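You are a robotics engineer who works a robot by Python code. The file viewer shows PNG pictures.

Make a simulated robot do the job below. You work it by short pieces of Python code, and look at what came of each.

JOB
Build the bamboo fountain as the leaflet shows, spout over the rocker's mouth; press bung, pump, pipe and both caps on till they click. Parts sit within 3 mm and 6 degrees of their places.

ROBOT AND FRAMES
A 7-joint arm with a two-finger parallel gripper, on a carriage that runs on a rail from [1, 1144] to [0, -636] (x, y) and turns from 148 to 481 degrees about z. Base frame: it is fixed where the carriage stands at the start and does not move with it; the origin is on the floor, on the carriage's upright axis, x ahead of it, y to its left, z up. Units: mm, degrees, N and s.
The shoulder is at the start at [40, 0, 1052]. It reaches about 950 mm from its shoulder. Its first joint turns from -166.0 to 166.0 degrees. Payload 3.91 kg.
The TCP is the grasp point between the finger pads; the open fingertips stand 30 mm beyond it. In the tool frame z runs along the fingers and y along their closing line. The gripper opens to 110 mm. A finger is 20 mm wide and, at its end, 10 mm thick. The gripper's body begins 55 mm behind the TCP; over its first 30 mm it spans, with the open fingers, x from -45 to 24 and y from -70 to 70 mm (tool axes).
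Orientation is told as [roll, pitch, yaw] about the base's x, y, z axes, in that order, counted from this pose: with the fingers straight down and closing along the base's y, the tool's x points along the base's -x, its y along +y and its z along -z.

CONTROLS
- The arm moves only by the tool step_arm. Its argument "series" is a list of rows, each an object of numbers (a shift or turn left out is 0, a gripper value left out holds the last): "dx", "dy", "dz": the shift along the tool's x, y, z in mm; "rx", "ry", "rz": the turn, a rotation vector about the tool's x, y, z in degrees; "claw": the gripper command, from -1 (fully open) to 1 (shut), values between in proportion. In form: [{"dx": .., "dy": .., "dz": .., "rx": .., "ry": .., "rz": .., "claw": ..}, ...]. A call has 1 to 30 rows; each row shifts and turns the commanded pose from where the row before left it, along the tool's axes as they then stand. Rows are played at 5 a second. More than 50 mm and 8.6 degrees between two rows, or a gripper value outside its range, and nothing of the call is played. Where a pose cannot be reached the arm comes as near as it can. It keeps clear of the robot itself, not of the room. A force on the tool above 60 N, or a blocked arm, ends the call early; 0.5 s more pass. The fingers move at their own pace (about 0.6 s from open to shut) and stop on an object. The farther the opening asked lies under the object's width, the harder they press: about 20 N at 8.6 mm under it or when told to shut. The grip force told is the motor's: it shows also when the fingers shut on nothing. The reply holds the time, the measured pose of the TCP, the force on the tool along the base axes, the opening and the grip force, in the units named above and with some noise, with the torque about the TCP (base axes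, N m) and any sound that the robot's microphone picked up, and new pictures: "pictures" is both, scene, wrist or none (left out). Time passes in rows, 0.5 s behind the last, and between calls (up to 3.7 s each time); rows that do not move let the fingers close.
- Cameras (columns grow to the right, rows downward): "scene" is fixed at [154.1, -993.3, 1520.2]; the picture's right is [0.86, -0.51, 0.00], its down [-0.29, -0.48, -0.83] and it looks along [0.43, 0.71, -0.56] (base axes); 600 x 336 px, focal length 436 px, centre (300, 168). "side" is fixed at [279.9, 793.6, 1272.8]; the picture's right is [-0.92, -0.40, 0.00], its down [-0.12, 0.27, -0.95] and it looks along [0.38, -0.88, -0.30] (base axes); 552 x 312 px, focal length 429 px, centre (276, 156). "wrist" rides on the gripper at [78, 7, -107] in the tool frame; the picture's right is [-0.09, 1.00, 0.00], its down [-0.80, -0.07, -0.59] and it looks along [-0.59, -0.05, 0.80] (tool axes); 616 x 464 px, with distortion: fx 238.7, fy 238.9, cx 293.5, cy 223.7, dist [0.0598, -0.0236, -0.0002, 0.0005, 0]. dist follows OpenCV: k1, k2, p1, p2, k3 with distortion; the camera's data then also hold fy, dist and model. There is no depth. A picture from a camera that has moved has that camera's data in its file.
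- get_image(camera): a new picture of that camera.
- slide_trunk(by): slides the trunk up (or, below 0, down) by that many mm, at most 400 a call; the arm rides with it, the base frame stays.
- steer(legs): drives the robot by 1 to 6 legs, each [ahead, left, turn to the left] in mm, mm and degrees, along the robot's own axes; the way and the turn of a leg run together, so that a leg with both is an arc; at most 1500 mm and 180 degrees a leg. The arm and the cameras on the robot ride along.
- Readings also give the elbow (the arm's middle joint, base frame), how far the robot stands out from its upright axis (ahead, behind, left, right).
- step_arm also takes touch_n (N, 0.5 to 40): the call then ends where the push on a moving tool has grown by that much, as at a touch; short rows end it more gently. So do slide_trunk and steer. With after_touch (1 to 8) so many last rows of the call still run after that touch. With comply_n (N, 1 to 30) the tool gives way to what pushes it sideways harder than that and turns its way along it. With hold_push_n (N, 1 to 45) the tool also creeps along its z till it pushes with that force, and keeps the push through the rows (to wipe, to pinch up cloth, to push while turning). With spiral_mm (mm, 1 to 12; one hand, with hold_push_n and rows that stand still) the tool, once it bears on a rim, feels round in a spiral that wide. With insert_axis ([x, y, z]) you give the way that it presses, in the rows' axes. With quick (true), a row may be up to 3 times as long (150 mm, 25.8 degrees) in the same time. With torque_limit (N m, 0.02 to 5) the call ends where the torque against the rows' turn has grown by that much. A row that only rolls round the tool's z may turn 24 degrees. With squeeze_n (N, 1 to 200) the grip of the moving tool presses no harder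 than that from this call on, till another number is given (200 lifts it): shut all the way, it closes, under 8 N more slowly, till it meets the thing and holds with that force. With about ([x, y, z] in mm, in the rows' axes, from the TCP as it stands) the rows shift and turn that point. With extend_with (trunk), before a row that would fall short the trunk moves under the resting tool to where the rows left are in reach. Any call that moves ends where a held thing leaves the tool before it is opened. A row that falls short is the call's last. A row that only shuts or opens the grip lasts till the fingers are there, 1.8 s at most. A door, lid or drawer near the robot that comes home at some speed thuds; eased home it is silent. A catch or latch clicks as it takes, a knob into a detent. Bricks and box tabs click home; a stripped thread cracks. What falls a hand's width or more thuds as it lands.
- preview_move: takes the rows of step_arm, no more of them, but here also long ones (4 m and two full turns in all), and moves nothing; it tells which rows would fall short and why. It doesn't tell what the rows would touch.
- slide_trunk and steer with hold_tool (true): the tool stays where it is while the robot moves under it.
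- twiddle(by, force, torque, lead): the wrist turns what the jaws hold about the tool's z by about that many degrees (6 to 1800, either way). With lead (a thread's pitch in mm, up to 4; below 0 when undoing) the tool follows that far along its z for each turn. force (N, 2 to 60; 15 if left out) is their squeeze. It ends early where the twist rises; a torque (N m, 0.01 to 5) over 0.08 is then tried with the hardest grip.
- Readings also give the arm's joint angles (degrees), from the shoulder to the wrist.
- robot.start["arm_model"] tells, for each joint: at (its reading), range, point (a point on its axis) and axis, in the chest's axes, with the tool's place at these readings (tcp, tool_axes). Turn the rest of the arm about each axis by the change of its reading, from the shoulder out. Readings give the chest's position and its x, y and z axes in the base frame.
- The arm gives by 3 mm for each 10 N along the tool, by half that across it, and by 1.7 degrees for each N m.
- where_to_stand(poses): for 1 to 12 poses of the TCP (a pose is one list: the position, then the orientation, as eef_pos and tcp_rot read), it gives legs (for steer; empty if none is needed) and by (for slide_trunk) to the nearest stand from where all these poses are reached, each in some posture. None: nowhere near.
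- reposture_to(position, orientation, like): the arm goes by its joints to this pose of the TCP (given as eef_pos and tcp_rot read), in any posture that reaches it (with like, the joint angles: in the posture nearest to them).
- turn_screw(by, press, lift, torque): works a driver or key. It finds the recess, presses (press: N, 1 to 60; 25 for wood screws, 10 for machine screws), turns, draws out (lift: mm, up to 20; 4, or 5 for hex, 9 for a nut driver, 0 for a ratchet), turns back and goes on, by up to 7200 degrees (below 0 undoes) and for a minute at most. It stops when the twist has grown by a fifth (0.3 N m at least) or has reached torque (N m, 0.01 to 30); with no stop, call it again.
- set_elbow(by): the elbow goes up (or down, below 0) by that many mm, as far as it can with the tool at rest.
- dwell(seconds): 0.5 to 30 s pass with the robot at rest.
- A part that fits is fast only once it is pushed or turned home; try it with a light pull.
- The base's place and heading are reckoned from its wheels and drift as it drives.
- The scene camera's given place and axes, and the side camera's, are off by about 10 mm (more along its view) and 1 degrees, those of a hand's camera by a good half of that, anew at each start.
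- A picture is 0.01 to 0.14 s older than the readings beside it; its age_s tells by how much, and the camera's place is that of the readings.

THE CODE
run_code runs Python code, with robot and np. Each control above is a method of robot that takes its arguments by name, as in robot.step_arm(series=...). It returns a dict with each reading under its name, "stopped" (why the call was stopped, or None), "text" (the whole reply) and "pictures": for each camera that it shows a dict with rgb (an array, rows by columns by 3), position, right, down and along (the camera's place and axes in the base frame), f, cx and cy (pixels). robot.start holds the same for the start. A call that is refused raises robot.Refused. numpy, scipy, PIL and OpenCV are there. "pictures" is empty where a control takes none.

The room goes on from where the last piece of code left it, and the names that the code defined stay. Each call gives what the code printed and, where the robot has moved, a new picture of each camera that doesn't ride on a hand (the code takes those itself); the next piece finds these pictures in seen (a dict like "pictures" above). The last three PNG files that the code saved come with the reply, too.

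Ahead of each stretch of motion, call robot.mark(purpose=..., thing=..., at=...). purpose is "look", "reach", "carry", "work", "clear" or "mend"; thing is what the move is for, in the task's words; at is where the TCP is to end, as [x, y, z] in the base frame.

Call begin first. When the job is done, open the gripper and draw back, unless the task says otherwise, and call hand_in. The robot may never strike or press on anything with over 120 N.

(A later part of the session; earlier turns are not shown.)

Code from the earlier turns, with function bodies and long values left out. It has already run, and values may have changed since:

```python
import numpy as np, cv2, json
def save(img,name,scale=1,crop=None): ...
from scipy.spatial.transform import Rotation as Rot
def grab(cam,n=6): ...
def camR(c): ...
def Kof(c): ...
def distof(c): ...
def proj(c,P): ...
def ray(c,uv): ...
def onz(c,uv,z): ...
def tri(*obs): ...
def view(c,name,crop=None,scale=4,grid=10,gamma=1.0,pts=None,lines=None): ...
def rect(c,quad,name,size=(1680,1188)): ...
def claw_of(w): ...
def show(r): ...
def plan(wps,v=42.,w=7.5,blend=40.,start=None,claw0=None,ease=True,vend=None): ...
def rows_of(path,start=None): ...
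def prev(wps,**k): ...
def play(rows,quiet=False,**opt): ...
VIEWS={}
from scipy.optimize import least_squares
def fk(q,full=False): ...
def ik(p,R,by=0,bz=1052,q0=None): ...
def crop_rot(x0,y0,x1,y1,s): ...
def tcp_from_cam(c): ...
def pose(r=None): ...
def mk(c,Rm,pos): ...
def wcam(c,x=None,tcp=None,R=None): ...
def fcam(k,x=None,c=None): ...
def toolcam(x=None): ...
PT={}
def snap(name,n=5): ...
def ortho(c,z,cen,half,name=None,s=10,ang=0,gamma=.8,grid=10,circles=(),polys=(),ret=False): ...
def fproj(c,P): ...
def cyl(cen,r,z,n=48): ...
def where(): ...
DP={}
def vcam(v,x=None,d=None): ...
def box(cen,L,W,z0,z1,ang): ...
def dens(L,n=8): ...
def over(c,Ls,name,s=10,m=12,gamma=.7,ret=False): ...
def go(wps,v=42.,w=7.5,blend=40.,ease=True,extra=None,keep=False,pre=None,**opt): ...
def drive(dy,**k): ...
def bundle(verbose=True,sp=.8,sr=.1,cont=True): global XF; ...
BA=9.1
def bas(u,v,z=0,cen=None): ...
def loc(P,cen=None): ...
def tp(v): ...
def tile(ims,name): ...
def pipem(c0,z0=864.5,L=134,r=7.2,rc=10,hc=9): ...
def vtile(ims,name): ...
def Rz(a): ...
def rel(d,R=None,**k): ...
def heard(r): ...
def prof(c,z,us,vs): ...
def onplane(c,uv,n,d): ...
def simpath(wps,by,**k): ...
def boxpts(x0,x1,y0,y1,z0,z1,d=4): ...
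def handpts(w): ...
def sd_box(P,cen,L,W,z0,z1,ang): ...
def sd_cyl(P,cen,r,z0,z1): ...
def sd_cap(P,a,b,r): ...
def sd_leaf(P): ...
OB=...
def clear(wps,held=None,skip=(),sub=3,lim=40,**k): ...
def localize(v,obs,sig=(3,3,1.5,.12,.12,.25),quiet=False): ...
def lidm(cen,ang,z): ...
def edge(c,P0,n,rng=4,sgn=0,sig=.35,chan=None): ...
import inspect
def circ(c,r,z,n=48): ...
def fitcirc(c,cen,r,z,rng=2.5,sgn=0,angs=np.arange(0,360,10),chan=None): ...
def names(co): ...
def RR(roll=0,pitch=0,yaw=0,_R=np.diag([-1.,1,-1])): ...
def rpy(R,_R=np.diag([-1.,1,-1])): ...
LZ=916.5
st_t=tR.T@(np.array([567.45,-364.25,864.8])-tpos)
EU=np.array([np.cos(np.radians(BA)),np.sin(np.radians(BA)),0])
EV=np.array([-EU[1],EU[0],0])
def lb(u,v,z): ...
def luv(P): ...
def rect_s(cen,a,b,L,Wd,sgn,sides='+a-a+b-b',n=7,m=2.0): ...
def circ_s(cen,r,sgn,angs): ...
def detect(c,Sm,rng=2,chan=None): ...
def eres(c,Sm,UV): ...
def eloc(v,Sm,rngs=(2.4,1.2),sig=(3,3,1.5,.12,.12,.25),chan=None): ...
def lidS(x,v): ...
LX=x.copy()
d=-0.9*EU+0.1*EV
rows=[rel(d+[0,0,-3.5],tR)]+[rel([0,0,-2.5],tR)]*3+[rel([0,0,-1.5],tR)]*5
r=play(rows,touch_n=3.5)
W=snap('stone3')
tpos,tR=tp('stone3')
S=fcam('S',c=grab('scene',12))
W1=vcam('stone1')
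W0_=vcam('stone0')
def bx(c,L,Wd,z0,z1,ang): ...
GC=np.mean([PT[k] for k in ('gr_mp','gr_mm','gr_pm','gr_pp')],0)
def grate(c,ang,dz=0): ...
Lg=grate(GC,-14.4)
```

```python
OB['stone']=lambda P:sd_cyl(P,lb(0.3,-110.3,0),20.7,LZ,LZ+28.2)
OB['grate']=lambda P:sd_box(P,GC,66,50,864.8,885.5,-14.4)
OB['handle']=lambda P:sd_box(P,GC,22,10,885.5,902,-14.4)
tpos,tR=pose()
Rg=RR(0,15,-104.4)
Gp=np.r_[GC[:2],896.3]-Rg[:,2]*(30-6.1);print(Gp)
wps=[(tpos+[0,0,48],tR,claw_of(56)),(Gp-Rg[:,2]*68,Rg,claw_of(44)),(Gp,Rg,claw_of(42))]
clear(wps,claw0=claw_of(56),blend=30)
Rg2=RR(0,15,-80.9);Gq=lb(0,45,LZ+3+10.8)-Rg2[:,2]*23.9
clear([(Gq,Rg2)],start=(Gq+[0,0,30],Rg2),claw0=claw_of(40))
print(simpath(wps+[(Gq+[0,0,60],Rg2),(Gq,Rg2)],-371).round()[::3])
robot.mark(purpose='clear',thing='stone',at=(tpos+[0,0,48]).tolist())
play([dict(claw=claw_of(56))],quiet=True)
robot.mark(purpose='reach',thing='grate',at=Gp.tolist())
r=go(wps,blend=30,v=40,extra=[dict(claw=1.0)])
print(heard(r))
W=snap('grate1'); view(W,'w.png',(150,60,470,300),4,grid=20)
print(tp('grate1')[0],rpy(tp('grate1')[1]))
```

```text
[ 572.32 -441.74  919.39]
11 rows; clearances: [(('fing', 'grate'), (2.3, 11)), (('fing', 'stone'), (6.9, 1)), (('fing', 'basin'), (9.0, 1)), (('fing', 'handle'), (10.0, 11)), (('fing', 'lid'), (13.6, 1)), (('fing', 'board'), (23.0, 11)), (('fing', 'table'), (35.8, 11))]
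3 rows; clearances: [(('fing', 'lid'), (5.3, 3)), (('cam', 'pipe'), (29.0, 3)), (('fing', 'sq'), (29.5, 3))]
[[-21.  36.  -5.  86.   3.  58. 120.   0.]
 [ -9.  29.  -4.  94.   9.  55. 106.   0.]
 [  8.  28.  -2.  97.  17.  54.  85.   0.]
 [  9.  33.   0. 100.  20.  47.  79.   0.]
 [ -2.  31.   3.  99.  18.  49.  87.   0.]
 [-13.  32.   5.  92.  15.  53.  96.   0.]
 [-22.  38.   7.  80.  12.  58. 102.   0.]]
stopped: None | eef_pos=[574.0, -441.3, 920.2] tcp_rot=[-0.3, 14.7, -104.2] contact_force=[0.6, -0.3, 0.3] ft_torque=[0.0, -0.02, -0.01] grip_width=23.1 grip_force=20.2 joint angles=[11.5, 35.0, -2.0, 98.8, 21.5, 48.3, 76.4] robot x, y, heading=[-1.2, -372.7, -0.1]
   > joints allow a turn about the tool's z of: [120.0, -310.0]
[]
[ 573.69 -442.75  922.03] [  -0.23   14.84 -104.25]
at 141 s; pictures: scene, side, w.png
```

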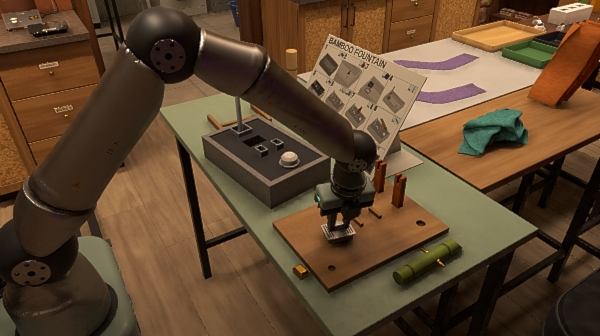

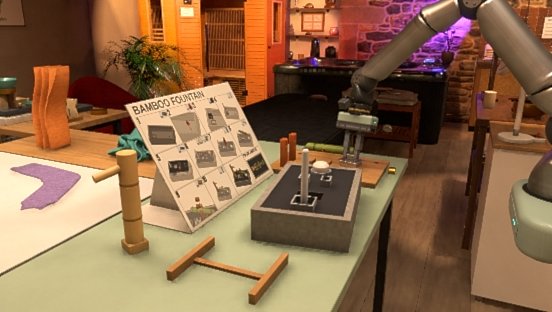

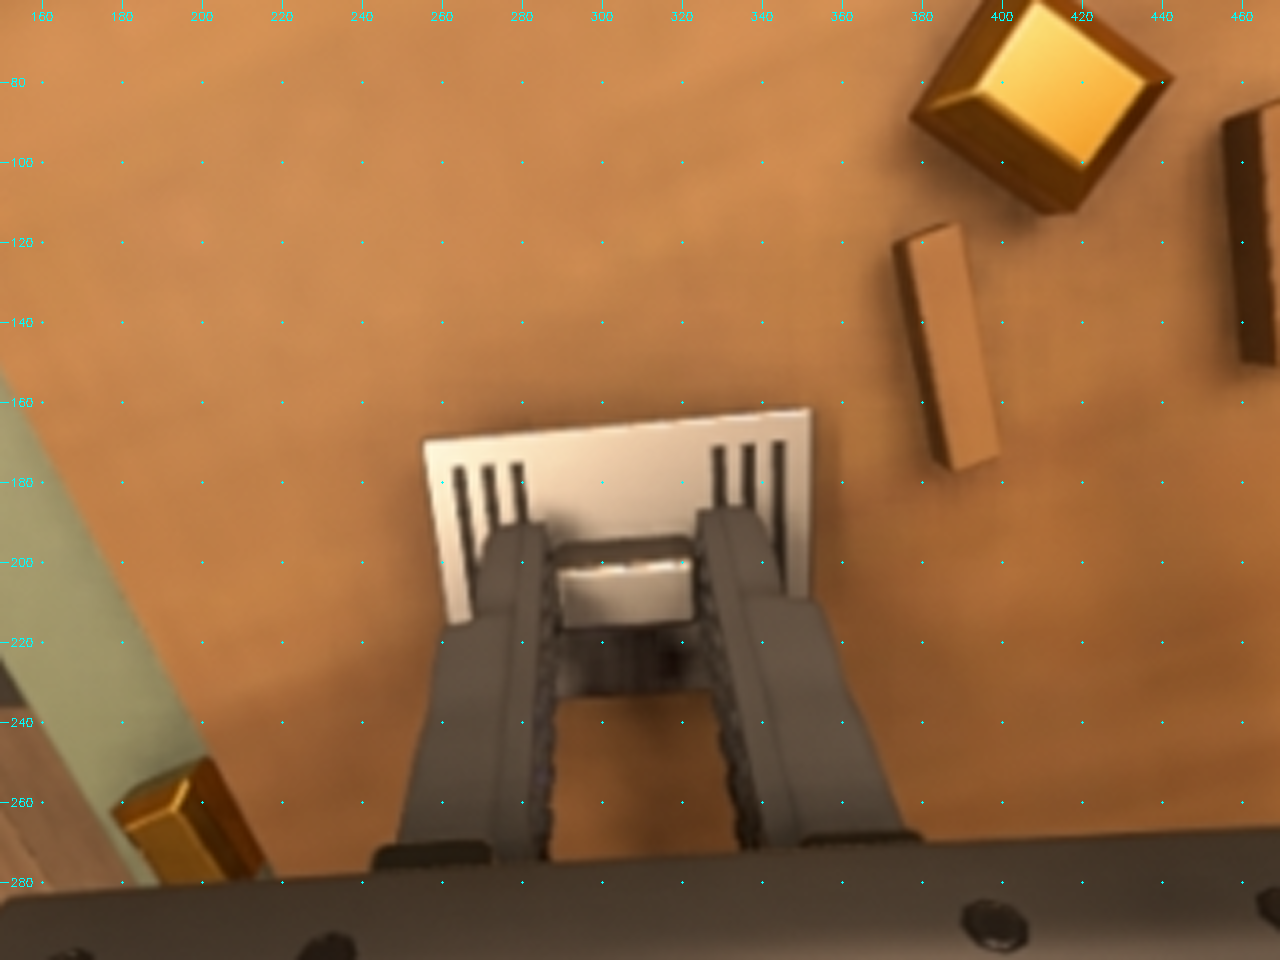

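```python
def plateS(x,L=66,Wd=50):
    a=np.radians(x[3]);e1=np.array([np.cos(a),np.sin(a),0]);e2=np.array([-e1[1],e1[0],0]);c=np.array(x[:3])
    Sm=[(c+e2*Wd/2+e1*t,e2,-1) for t in np.linspace(-30,30,13)]
    Sm+=[(c+e1*L/2+e2*t,e1,-1) for t in np.linspace(-3,22,8)]+[(c-e1*L/2+e2*t,-e1,-1) for t in np.linspace(-3,22,8)]
    Sm+=[(c-e2*Wd/2+e1*t,-e2,1) for t in np.linspace(-8,8,5)]
    return Sm
def fitobj(c,fS,x0,rngs=(2.4,1.2),prior=None,chan=None):
    x=np.array(x0,float)
    for rng in rngs:
        UV=detect(c,[s[:3] for s in fS(x)],rng,chan)
        s=least_squares(lambda y:np.r_[eres(c,fS(y),UV)/.3,[] if prior is None else prior(y)],x,loss='soft_l1');x=s.x
    print('fit',x,'sd',np.sqrt(np.diag(np.linalg.inv(s.jac.T@s.jac))),'rms',(np.std(s.fun)*.3).round(2),'n',int(np.isfinite(UV[:,0]).sum()))
    return x
W=vcam('grate1');tpos,tR=tp('grate1')
xg=fitobj(W,lambda y:plateS(y,y[4],y[5]),[575,-436.5,886.5,-14.3,65,49],prior=lambda y:[(y[2]-887)/.1])
ortho(W,xg[2],xg[:2],(45,35),'a.png',s=14,ang=xg[3],grid=5,polys=[[(-33,-25),(33,-25),(33,25),(-33,25)]])
print(tpos)
for v in ('stone0',):
    c_=vcam(v);ortho(c_,885.5,GC,(45,35),'b.png',s=14,ang=-14.4,grid=5,polys=[[(-33,-25),(33,-25),(33,25),(-33,25)]])
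```

```text
fit [ 574.67 -437.64  887.    -14.01   64.73   49.67] sd [0.06 0.08 0.1  0.17 0.12 0.14] rms 0.13 n 34
[ 573.69 -442.75  922.03]
at 141 s; pictures: a.png, b.png
```

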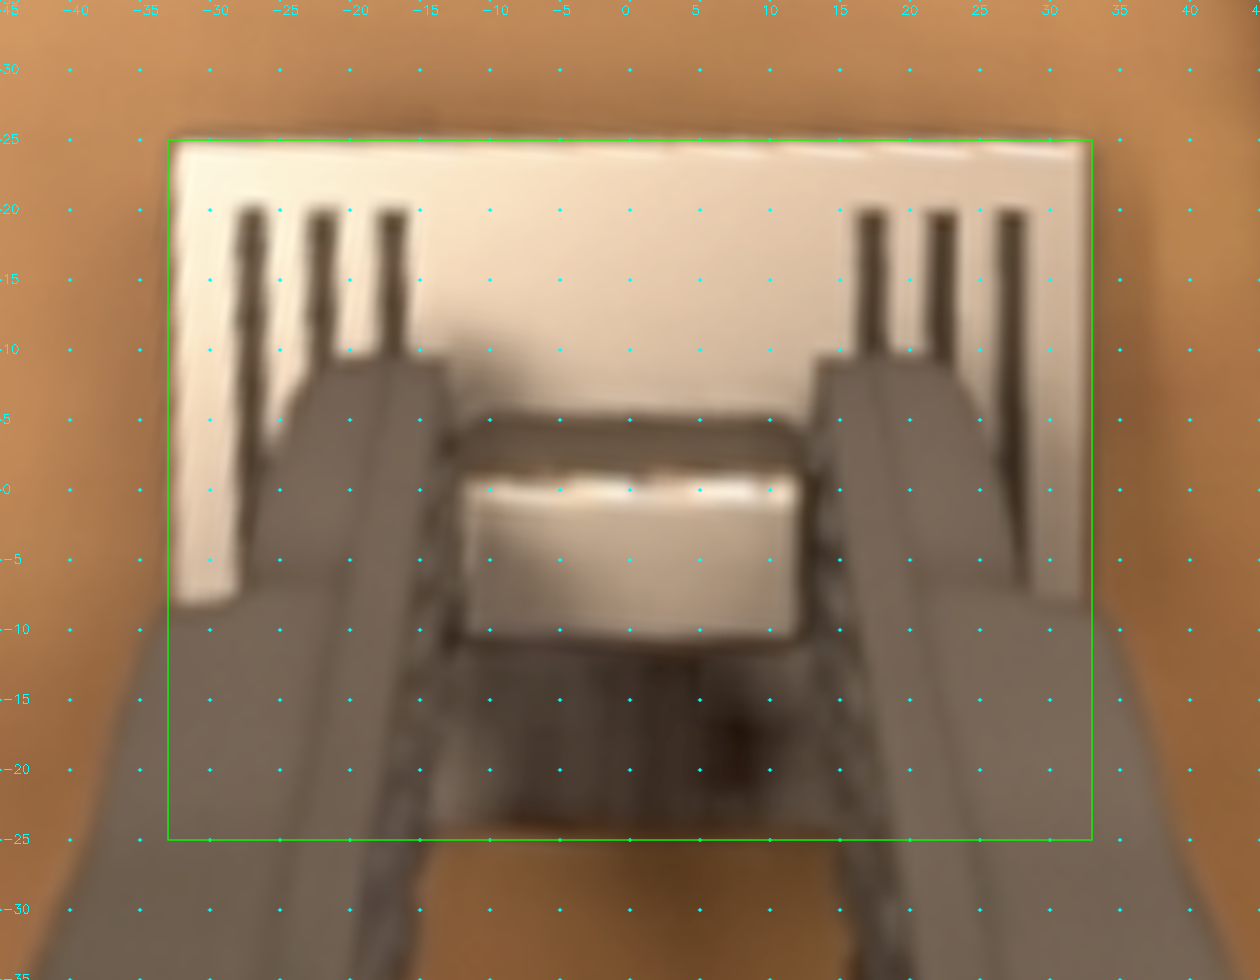

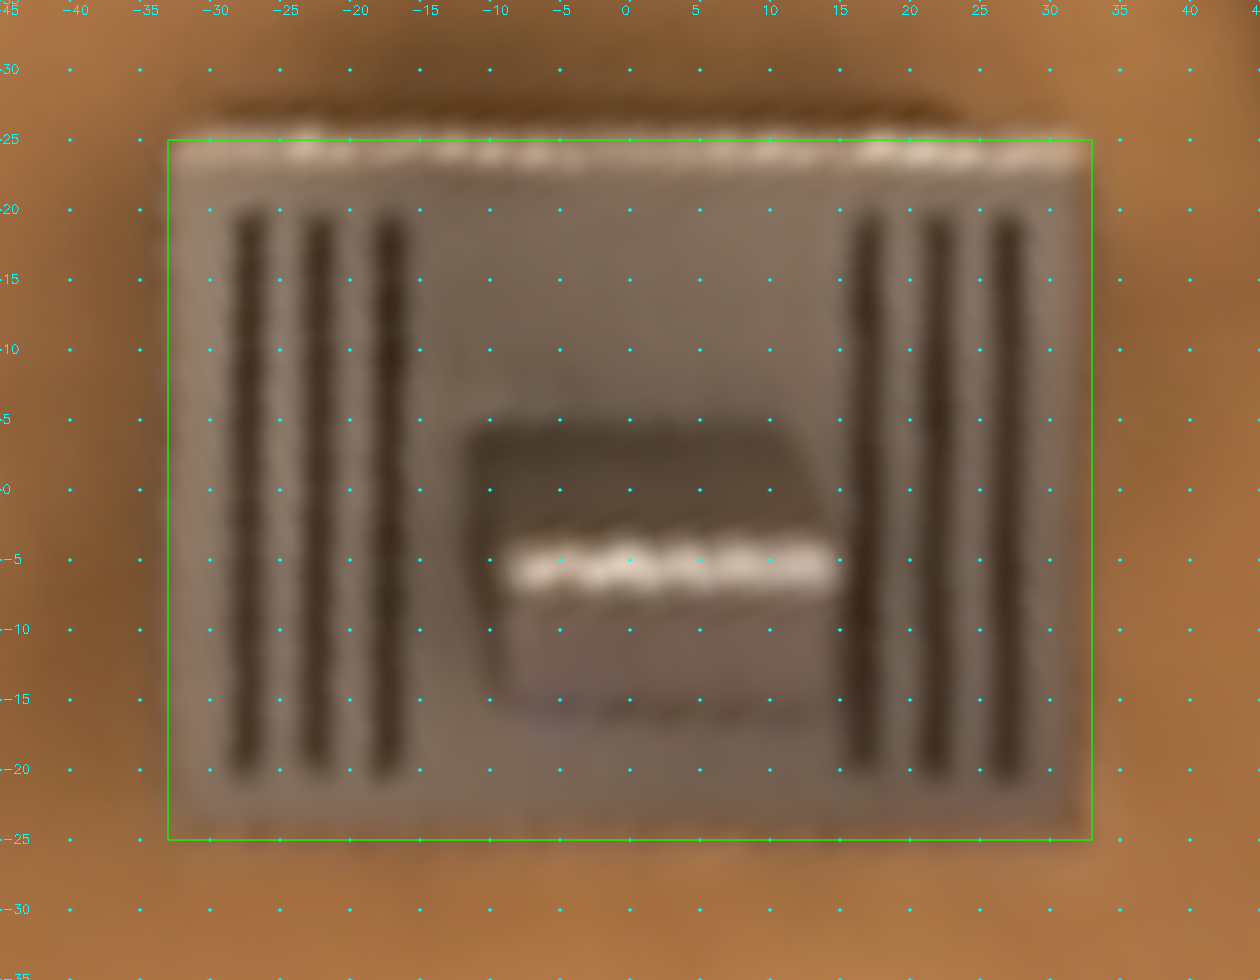

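```python
g_t=tR.T@(np.array([574.7,-437.5,887.])-tpos); gR_t=tR.T@Rz(-14.1)
def openS(y):
    a=np.radians(BA+y[2]);e1=np.array([np.cos(a),np.sin(a),0]);e2=np.array([-e1[1],e1[0],0])
    return rect_s(lb(y[0],y[1],LZ),e1,e2,y[3],y[4],1,m=3)
xo=fitobj(vcam('lid_done'),openS,[0.5,44.8,0,58,42],rngs=(1.5,1))
for k in ('grate','handle'): OB.pop(k)
Rg2=Rz(BA)@gR_t.T
Gq=lb(xo[0],xo[1],LZ+3.5)-Rg2@g_t;print(Gq,rpy(Rg2))
hov=Gq+[0,0,17.2+9]
held=g_t+np.vstack([boxpts(-33,33,-25,25,-3,0,6),boxpts(-27.5,27.5,-19.5,19.5,-20.7,-3,6)])@gR_t.T
wps=[(tpos+[0,8,95],RR(0,15,-101)),(hov+[2,-14,40],Rg2),(hov,Rg2)]
clear(wps,held=held,skip=('board','table'),blend=40)
robot.mark(purpose='carry',thing='grate',at=Gq.tolist())
r=go(wps,v=44,blend=40)
print(heard(r))
W=snap('grate2'); view(W,'w.png',(130,0,470,290),4,grid=20)
print(tp('grate2')[0],rpy(tp('grate2')[1]))
```

```text
fit [ 0.5  45.12 -0.05 58.2  42.32] sd [0.06 0.05 0.15 0.12 0.1 ] rms 0.08 n 28
[568.75 -47.66 955.03] [ -0.23  14.84 -81.05]
14 rows; clearances: [(('held', 'lid'), (9.0, 14)), (('held', 'stone'), (18.9, 8)), (('held', 'sq'), (19.9, 14)), (('held', 'socks'), (26.5, 12)), (('held', 'pipe'), (32.7, 14)), (('fing', 'lid'), (33.1, 14)), (('fing', 'sq'), (37.3, 14)), (('held', 'pump'), (37.5, 14))]
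stopped: None | eef_pos=[566.6, -45.4, 978.7] tcp_rot=[-0.3, 14.8, -80.7] contact_force=[-0.2, 0.0, -1.3] ft_torque=[-0.01, -0.04, -0.04] grip_width=23.1 grip_force=20.0 joint angles=[-22.5, 39.6, 7.1, 80.1, 11.5, 56.5, 102.6] robot x, y, heading=[-1.2, -372.7, -0.1]
   > joints allow a turn about the tool's z of: [80.0, -320.0]
[]
[567.91 -46.79 979.03] [ -0.21  14.84 -80.78]
at 144 s; pictures: scene, side, w.png
```

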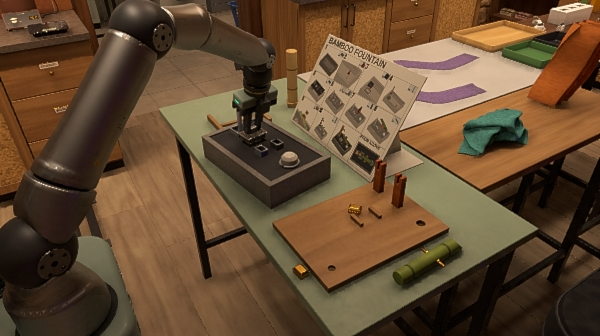

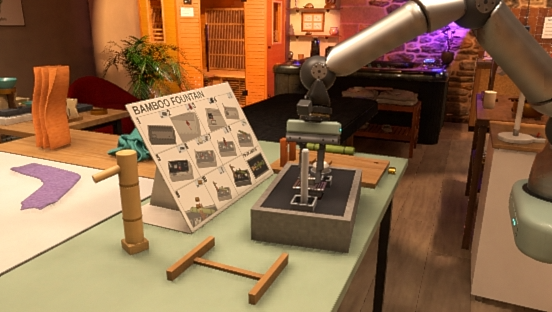

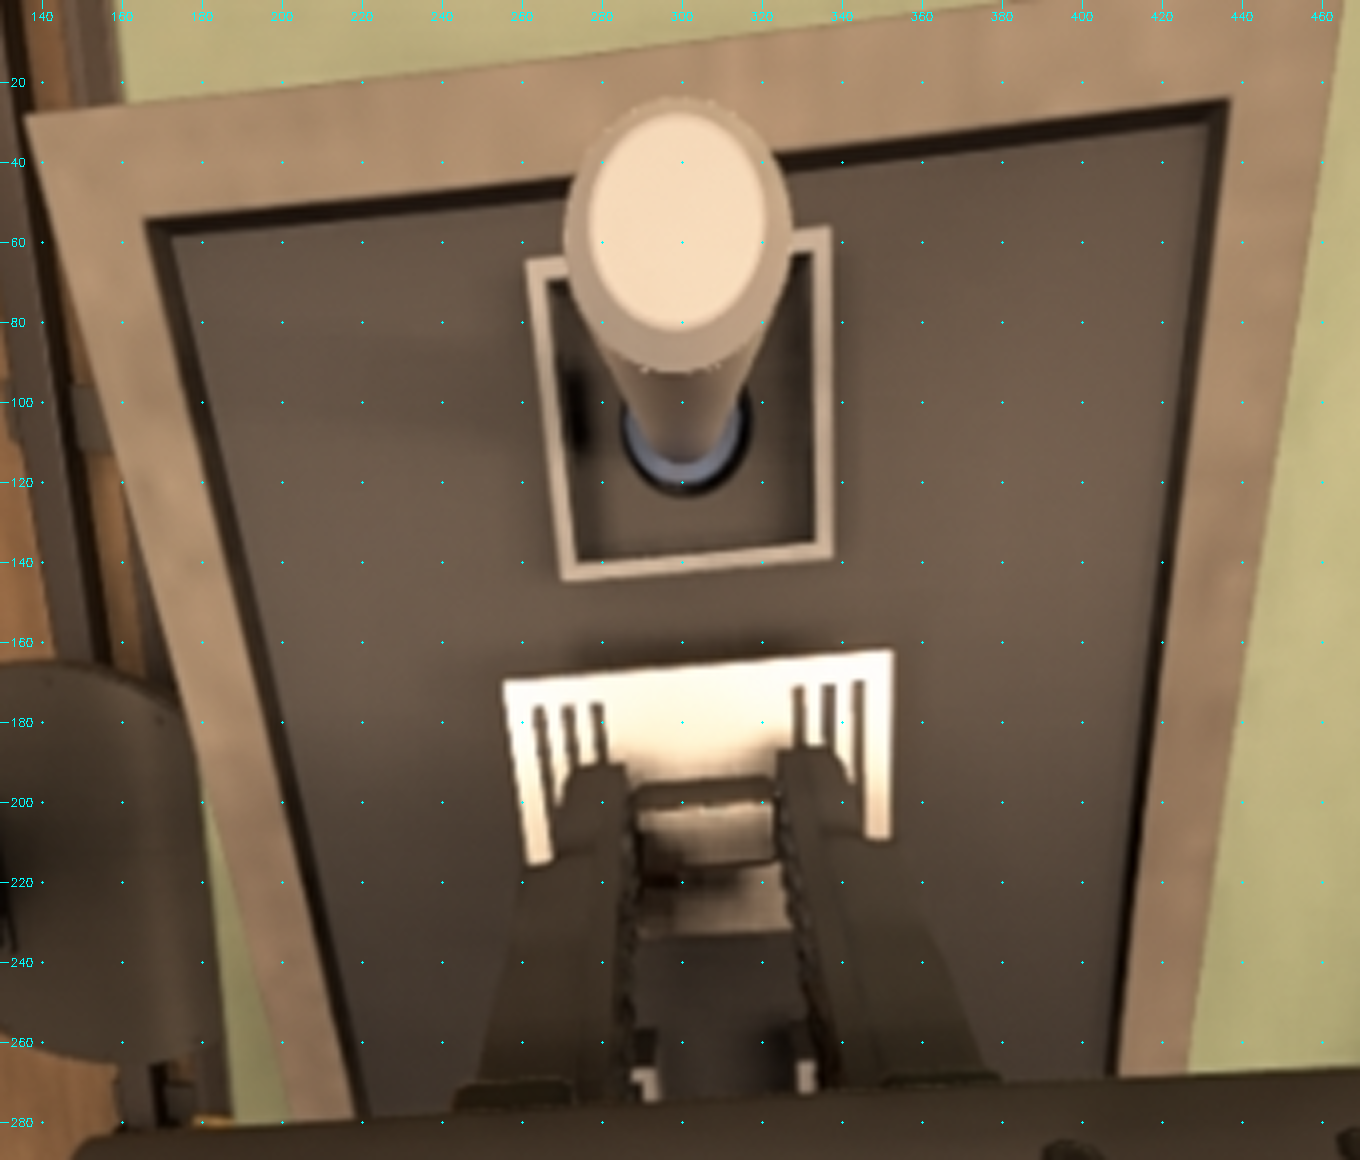

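```python
def rimS(us=(),vs_p=(),vs_m=(),us_m=()):
    return [(lb(t,143,921.1),EV,1) for t in us]+[(lb(84.86,t,921.1),EU,1) for t in vs_p]+[(lb(-84.86,t,921.1),-EU,1) for t in vs_m]+[(lb(t,-143,921.1),-EV,1) for t in us_m]
W=eloc('grate2',rimS(np.r_[-80:-20:8,25:82:8],np.arange(-40,140,10),np.arange(-40,140,10)))
def sqS(y):
    c=lb(y[0],y[1],y[2]);return rect_s(c,EU,EV,y[3],y[3],-1,'+a-a-b',m=3)+rect_s(c,EU,EV,y[4],y[4],1,'+a-a-b',m=3)+[(c+EV*y[3]/2+EU*t,EV,-1) for t in (-21,-19,19,21)]+[(c+EV*y[4]/2+EU*t,EV,1) for t in (-18.5,18.5)]
xs=fitobj(W,sqS,[0.5,110,930.8,47,41],prior=lambda y:[(y[2]-930.8)/.1])
tpos,tR=tp('grate2')
print('grate',luv(tpos+tR@g_t),Rot.from_matrix(tR@gR_t).as_euler('xyz',degrees=True),'opening',xo)
c_=tpos+tR@g_t
xg2=fitobj(W,lambda y:plateS(y,y[4],y[5])[:-5],[*c_,9.3,65,49.67],prior=lambda y:[(y[2]-c_[2])/.1,(y[5]-49.67)/.05]);print(luv(xg2[:3]))
print('pipe top',[ (z,luv(np.r_[fitcirc(W,lb(0.3,110,0),5.3,z,sgn=-1,rng=1.2)[0][:2],z]).round(2),fitcirc(W,lb(0.3,110,0),5.3,z,sgn=-1,rng=1.2)[0][2].round(2)) for z in (1039,1041,1043)])
print('hole',luv(np.r_[fitcirc(W,lb(0.3,110,0),11.3,LZ,sgn=1,rng=1.2,angs=np.arange(170,390,10))[0][:2],LZ]))
```

```text
grate2 offset [-0.21 -1.08 -2.03 -0.07  0.01 -0.06] sd [0.19 0.13 0.1  0.09 0.11 0.04] n 51 rms px 0.12
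fit [  0.67 107.4  930.8   46.66  41.17] sd [0.04 0.05 0.1  0.09 0.09] rms 0.12 n 48
grate [ -0.59  45.03 941.97] [-0.07  0.    9.3 ] opening [ 0.5  45.12 -0.05 58.2  42.32]
fit [566.64 -42.86 941.97   9.18  65.17  49.67] sd [0.06 0.06 0.1  0.16 0.13 0.05] rms 0.12 n 29
[ -0.53  44.85 941.97]
pipe top [(1039, array([   0.41,  109.06, 1039.  ]), np.float64(5.27)), (1041, array([   0.21,  109.74, 1041.  ]), np.float64(5.24)), (1043, array([   0.2 ,  109.17, 1043.  ]), np.float64(5.29))]
hole [  0.64 111.5  916.5 ]
at 144 s; pictures: none, as the robot has not moved
```

```python
def rimS(us=(),vs_p=(),vs_m=(),us_m=()):
    return [(lb(t,144.8,921.1),EV,1) for t in us]+[(lb(84.86,t,921.1),EU,1) for t in vs_p]+[(lb(-84.86,t,921.1),-EU,1) for t in vs_m]+[(lb(t,-144.8,921.1),-EV,1) for t in us_m]
def lidS2(x,v):
    su,sv,sz,Lo,Wo,Li,Wi,ru,rv,rz,ro,ri,u0,ov,lz,qv,qz,qo,qi=x
    Sm=[]
    if v in('lid_done','stone2'):
        for sgn in (1,-1):
            c_=lb(u0+sgn*su,sv,sz);Sm+=rect_s(c_,EV,EU,Lo,Wo,-1)+rect_s(c_,EV,EU,Li,Wi,1)
        an=np.arange(0,360,15) if v=='lid_done' else np.arange(10,150,10)
        Sm+=circ_s(lb(ru,rv,rz),ro,-1,an)+circ_s(lb(ru,rv,rz),ri,1,an)
    if v=='lid_done':
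        Sm+=rimS((),np.arange(-25,80,10),np.arange(-25,80,10),np.arange(-70,75,10))+rect_s(lb(u0,ov,lz),EU,EV,58.2,42.3,1,m=3)
        Sm+=[(lb(u0+t,qv-qo/2,qz),-EV,-1) for t in (-21,-19,-17,-15)]
    if v=='stone2': Sm+=rimS((),np.arange(-135,-30,10),np.arange(-100,-20,10),np.arange(30,80,7))
    if v=='grate2':
        Sm+=rimS(np.r_[-80:-20:8,25:82:8],np.arange(-40,140,10),np.arange(-40,140,10))+sqS([u0,qv,qz,qo,qi])
    return Sm
vs=['lid_done','stone2','grate2']
DP['lid_done'][:3]+=-1.8*EV;DP['stone2'][:3]+=-1.8*EV;DP['grate2'][:3]+=1.8*EV
x=np.r_[LX[:13],43.3,LZ,109.2,930.8,46.7,41.2];x[1]-=1.8;x[8]-=1.8;n=len(x)
for it in range(2):
    UVs={v:detect(vcam(v),lidS2(x,v),1.3) for v in vs}
    def f(y):
        out=[]
        for i,v in enumerate(vs):
            d=y[n+6*i:n+6+6*i];out+=[eres(vcam(v,None,d),lidS2(y[:n],v),UVs[v])/.3,d/np.array((2,2,1.2,.1,.1,.25))]
        return np.concatenate(out+[[(y[14]-LZ)/.5,(y[16]-y[14]-14.3)/.4,(y[2]-y[14]-18.2)/.4]])
    s=least_squares(f,np.r_[x,np.concatenate([DP[v] for v in vs])],loss='soft_l1');x=s.x[:n]
    for i,v in enumerate(vs): DP[v]=s.x[n+6*i:n+6+6*i]
print(dict(zip('su,sv,sz,Lo,Wo,Li,Wi,ru,rv,rz,ro,ri,u0,ov,lz,qv,qz,qo,qi'.split(','),x.round(2).tolist())));print(np.sqrt(np.diag(np.linalg.inv(s.jac.T@s.jac))));print([DP[v] for v in vs],np.std(s.fun))
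print(UVs['lid_done'][-4:])
LX=x.copy()
tpos,tR=tp('grate2');print('grate',luv(tpos+tR@g_t))
view(vcam('lid_done'),'a.png',(240,0,350,60),10,pts=fproj(vcam('lid_done'),np.array([s_[0] for s_ in lidS2(x,'lid_done')])))
```

```text
{'su': 25.87, 'sv': -26.3, 'sz': 935.41, 'Lo': 30.4, 'Wo': 22.56, 'Li': 24.74, 'Wi': 16.82, 'ru': 0.52, 'rv': -110.83, 'rz': 924.51, 'ro': 25.98, 'ri': 21.4, 'u0': 0.55, 'ov': 43.42, 'lz': 916.65, 'qv': 109.16, 'qz': 930.97, 'qo': 46.63, 'qi': 41.16}
[0.08 0.2  0.45 0.1  0.08 0.08 0.07 0.1  0.38 0.5  0.11 0.1  0.06 0.24 0.29 0.08 0.49 0.16 0.15 0.17 0.34 0.12 0.08 0.08 0.04 0.18 0.23 0.15 0.1  0.1  0.04
 0.15 0.11 0.09 0.07 0.09 0.03]
[array([-0.02, -2.13, -0.87, -0.08,  0.01,  0.  ]), array([-0.51, -0.43,  0.06, -0.09,  0.07,  0.03]), array([-0.65,  0.62, -1.99, -0.03, -0.07, -0.06])] 0.45632998862856033
[[nan nan]
 [nan nan]
 [nan nan]
 [nan nan]]
grate [ -0.71  46.8  942.  ]
at 144 s; pictures: a.png
```

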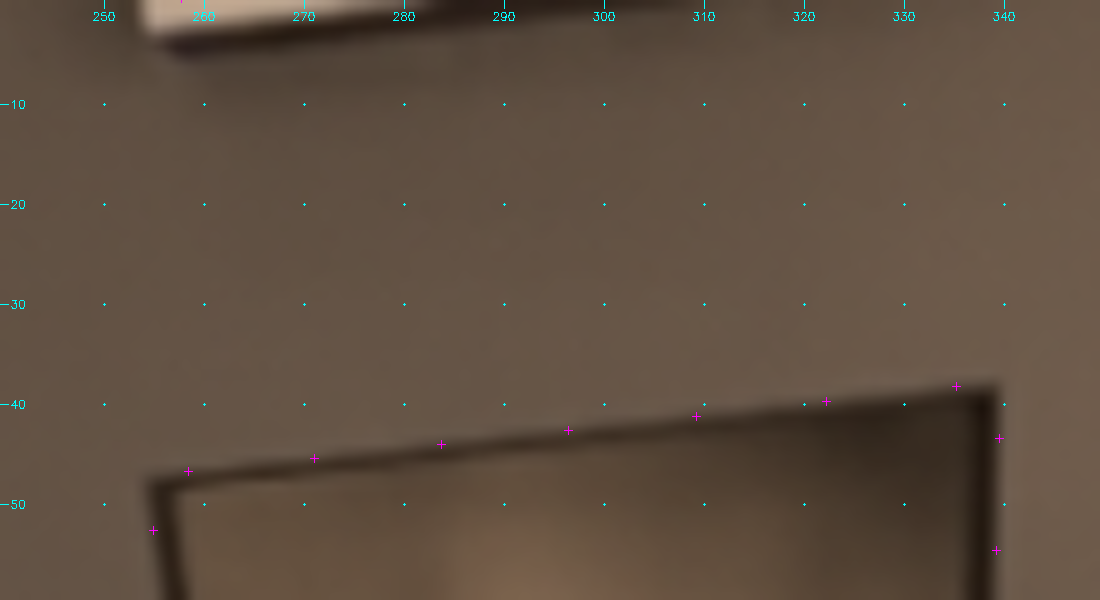

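```python
c_=vcam('lid_done')
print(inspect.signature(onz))
for uv in ((258,2.6),(265,1.9),(254,3.0)): print(luv(onz(c_,uv,930.97)))
print('base edge',luv(onz(c_,(265,4.7),916.65)))
print({k:np.round(v,1) for k,v in PT.items() if k.startswith(('sq','op_','sock','ring','lid'))})
for v in ('lid0','lid1','lid2','lid3','lid4','pipe13'): print(v,tp(v)[0].round(),rpy(tp(v)[1]).round())
view(vcam('lid1'),'a.png',None,2,grid=50);view(vcam('lid2'),'b.png',None,2,grid=50)
```

```text
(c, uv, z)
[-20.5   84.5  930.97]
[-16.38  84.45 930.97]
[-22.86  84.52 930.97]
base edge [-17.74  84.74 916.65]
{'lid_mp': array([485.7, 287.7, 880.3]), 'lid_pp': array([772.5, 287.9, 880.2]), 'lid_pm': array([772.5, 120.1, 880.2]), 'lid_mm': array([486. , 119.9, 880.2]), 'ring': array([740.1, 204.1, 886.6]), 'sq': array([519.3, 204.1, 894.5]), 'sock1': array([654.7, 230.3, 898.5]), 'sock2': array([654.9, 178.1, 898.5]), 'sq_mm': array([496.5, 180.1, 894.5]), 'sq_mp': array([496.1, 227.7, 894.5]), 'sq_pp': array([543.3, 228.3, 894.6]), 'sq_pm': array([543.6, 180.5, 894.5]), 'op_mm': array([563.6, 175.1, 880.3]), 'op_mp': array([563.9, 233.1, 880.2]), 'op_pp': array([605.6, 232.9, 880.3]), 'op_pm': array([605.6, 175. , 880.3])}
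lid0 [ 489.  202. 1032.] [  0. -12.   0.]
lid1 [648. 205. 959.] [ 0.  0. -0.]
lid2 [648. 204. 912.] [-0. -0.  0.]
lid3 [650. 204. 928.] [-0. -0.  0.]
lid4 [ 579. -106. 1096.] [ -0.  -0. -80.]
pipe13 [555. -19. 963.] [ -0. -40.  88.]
at 144 s; pictures: a.png, b.png
```

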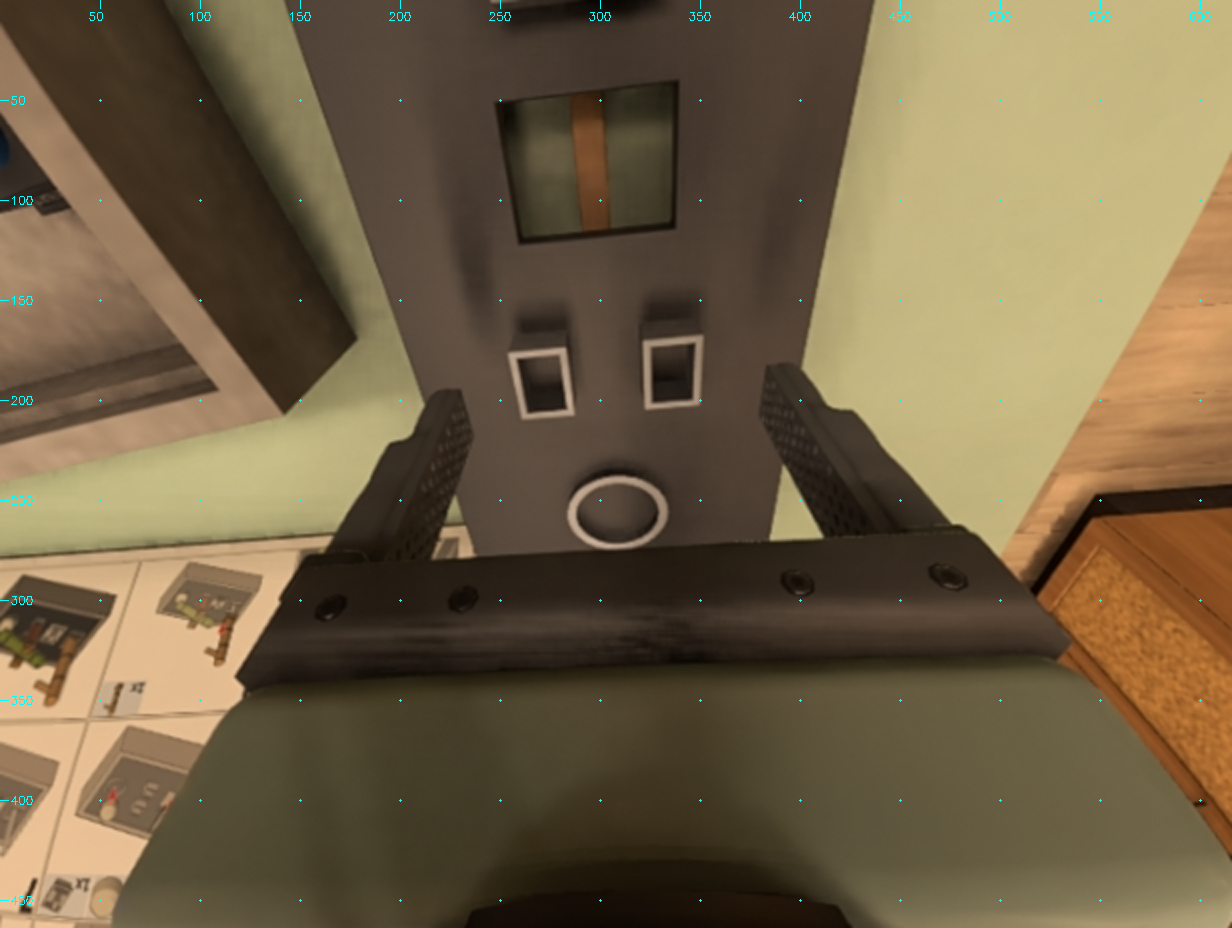

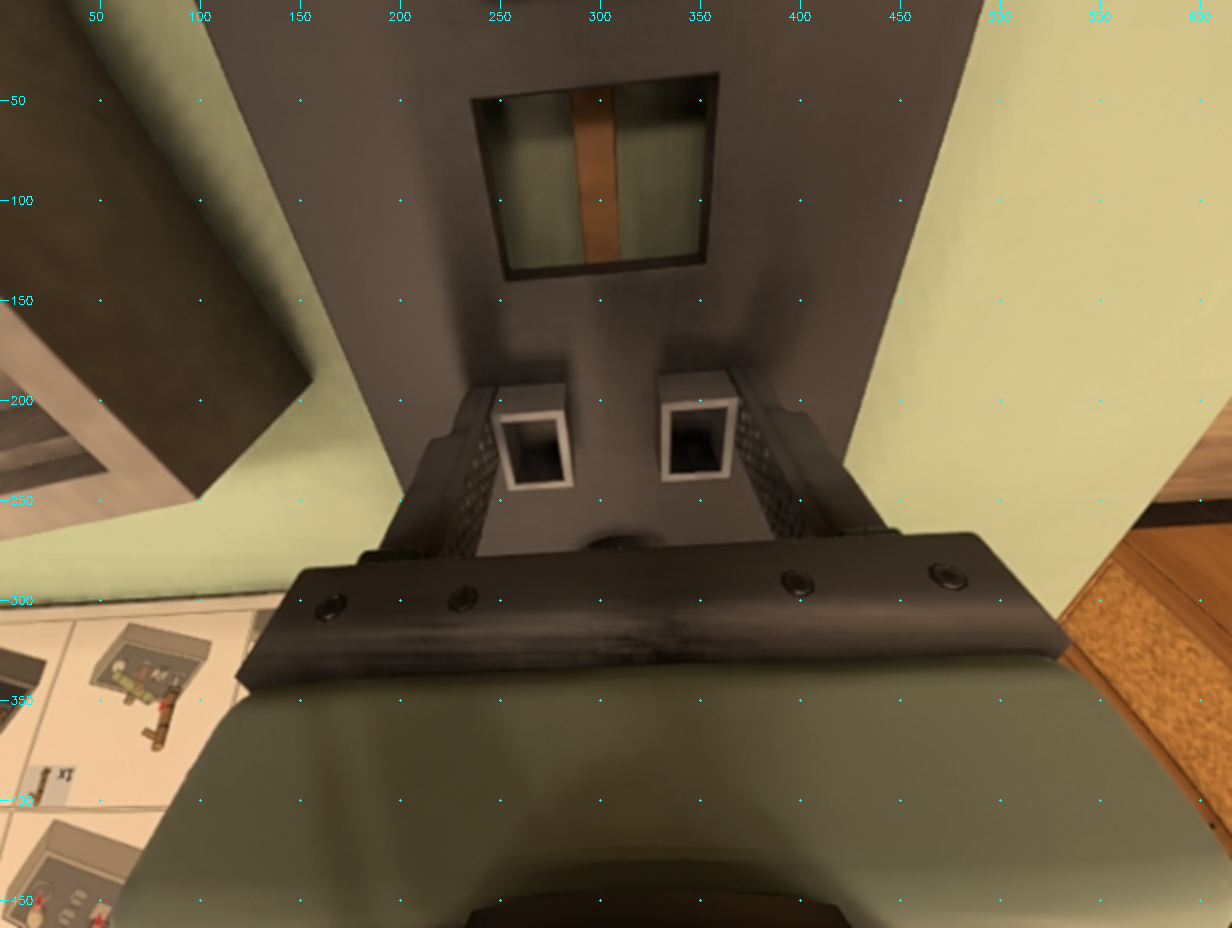

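```python
tpos,tR=tp('grate2')
d=1.25*EU-2.3*EV
rows=[rel(d+[0,0,-3],tR)]+[rel([0,0,-3],tR)]*5+[rel([0,0,-1.5],tR)]*6
r=play(rows,touch_n=3.0)
print(heard(r))
W=snap('grate3'); W=eloc('grate3',rimS(np.r_[-80:-20:8,25:82:8],np.arange(-20,140,10),np.arange(-20,140,10))+sqS([.55,109.16,930.97,46.63,41.16]))
tpos,tR=tp('grate3'); print(luv(tpos+tR@g_t))
view(W,'w.png',(130,0,470,290),4,grid=20)
```

```text
stopped: stopped in row 5: the force on the tool changed by as much as was asked; the commanded pose now lies on the row's line, as far along as the tool got | eef_pos=[569.8, -47.1, 971.0] tcp_rot=[-0.3, 14.7, -80.9] contact_force=[-0.2, -0.7, -1.3] ft_torque=[-0.02, 0.04, -0.04] grip_width=23.1 grip_force=20.0 joint angles=[-22.3, 40.3, 7.0, 80.3, 11.5, 55.7, 102.1] robot x, y, heading=[-1.2, -372.7, -0.1]
   > joints allow a turn about the tool's z of: [90.0, -320.0]
   > stopped in row 5: the force on the tool changed by as much as was asked; the commanded pose now lies on the row's line, as far along as the tool got
[]
grate3 offset [-1.86  0.93 -0.53  0.03 -0.14 -0.05] sd [0.11 0.07 0.09 0.07 0.08 0.04] n 96 rms px 0.28
[  0.95  44.55 933.78]
at 145 s; pictures: scene, side, w.png
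```

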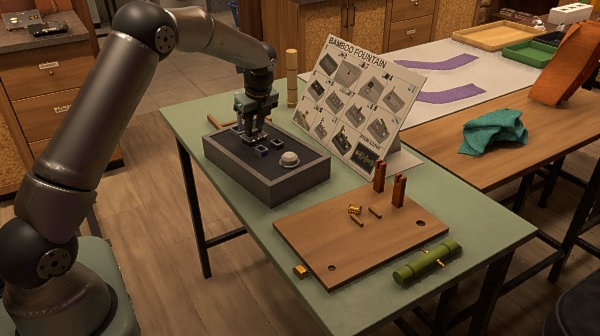

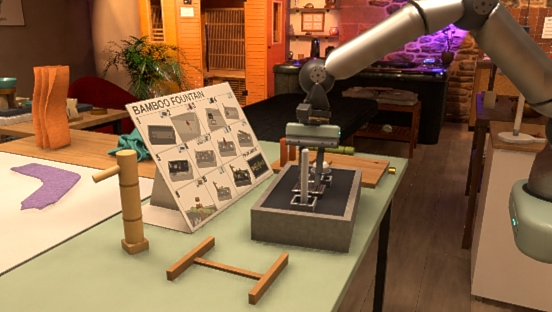

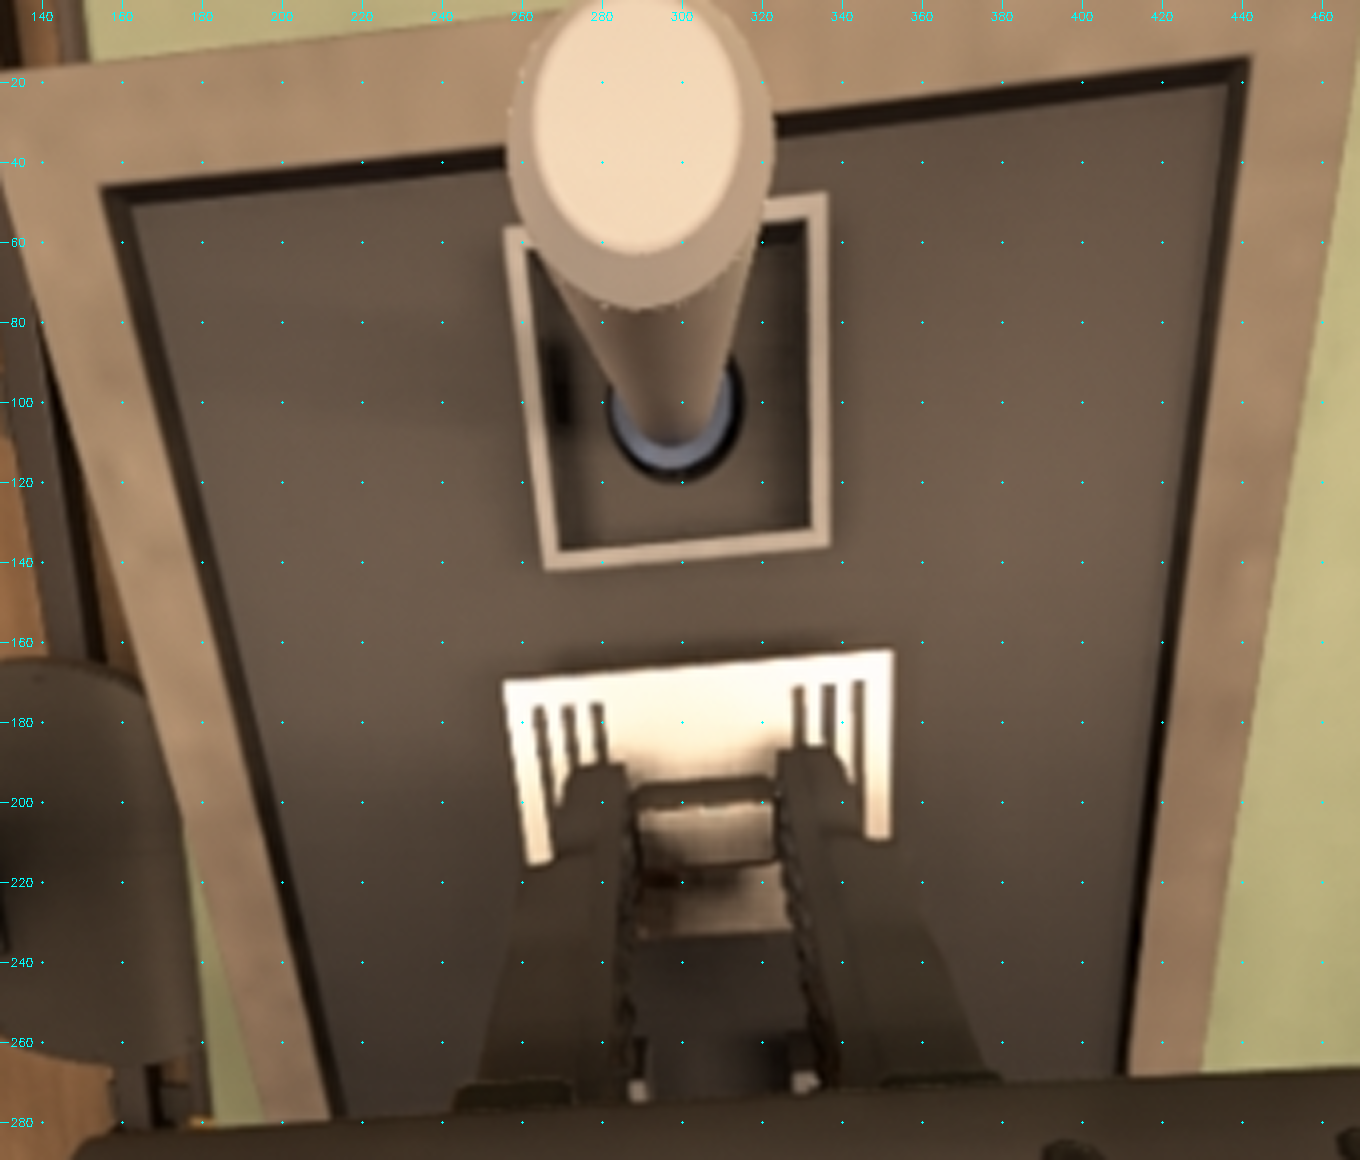

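```python
S=fcam('S',c=grab('scene',12));D=fcam('D',c=grab('side',12))
tpos,tR=tp('grate3');c_=tpos+tR@g_t
Lg=grate(c_,9.1,c_[2]-885.5)[:6]+bx(lb(.55,44.4,0),58.2,42.3,LZ,LZ,9.1)[:1]
for c2,n_ in((S,'a.png'),(D,'b.png')):
    U=np.concatenate([fproj(c2,L_) for L_ in Lg]);view(c2,n_,(U[:,0].min()-10,U[:,1].min()-10,U[:,0].max()+10,U[:,1].max()+10),22,gamma=.55,lines=[fproj(c2,Lg[-1])])
for v in ('pump0',):
    c2=vcam(v);U=fproj(c2,np.array([[574,-436,880.]]))[0];view(c2,'c.png',(U[0]-50,U[1]-40,U[0]+50,U[1]+40),12,gamma=.6)
print(robot.dwell(seconds=0.5)['text'][:300])
```

```text
clock: 146.0
eef_pos: [569.8, -47.1, 971.0]
tcp_rot: [-0.3, 14.7, -80.9]
contact_force: [-0.5, -0.9, -1.5]
mean force: [-0.28, -0.3, -0.96]
ft_torque: [-0.05, 0.03, 0.02]
grip_width: 23.1
grip_force: 19.9
joint angles: [-22.3, 40.3, 7.0, 80.3, 11.5, 55.7, 102.1]
elbow: [294.6, -264.4, 1318.3]
trunk
at 146 s; pictures: scene, side, a.png, b.png, c.png
```

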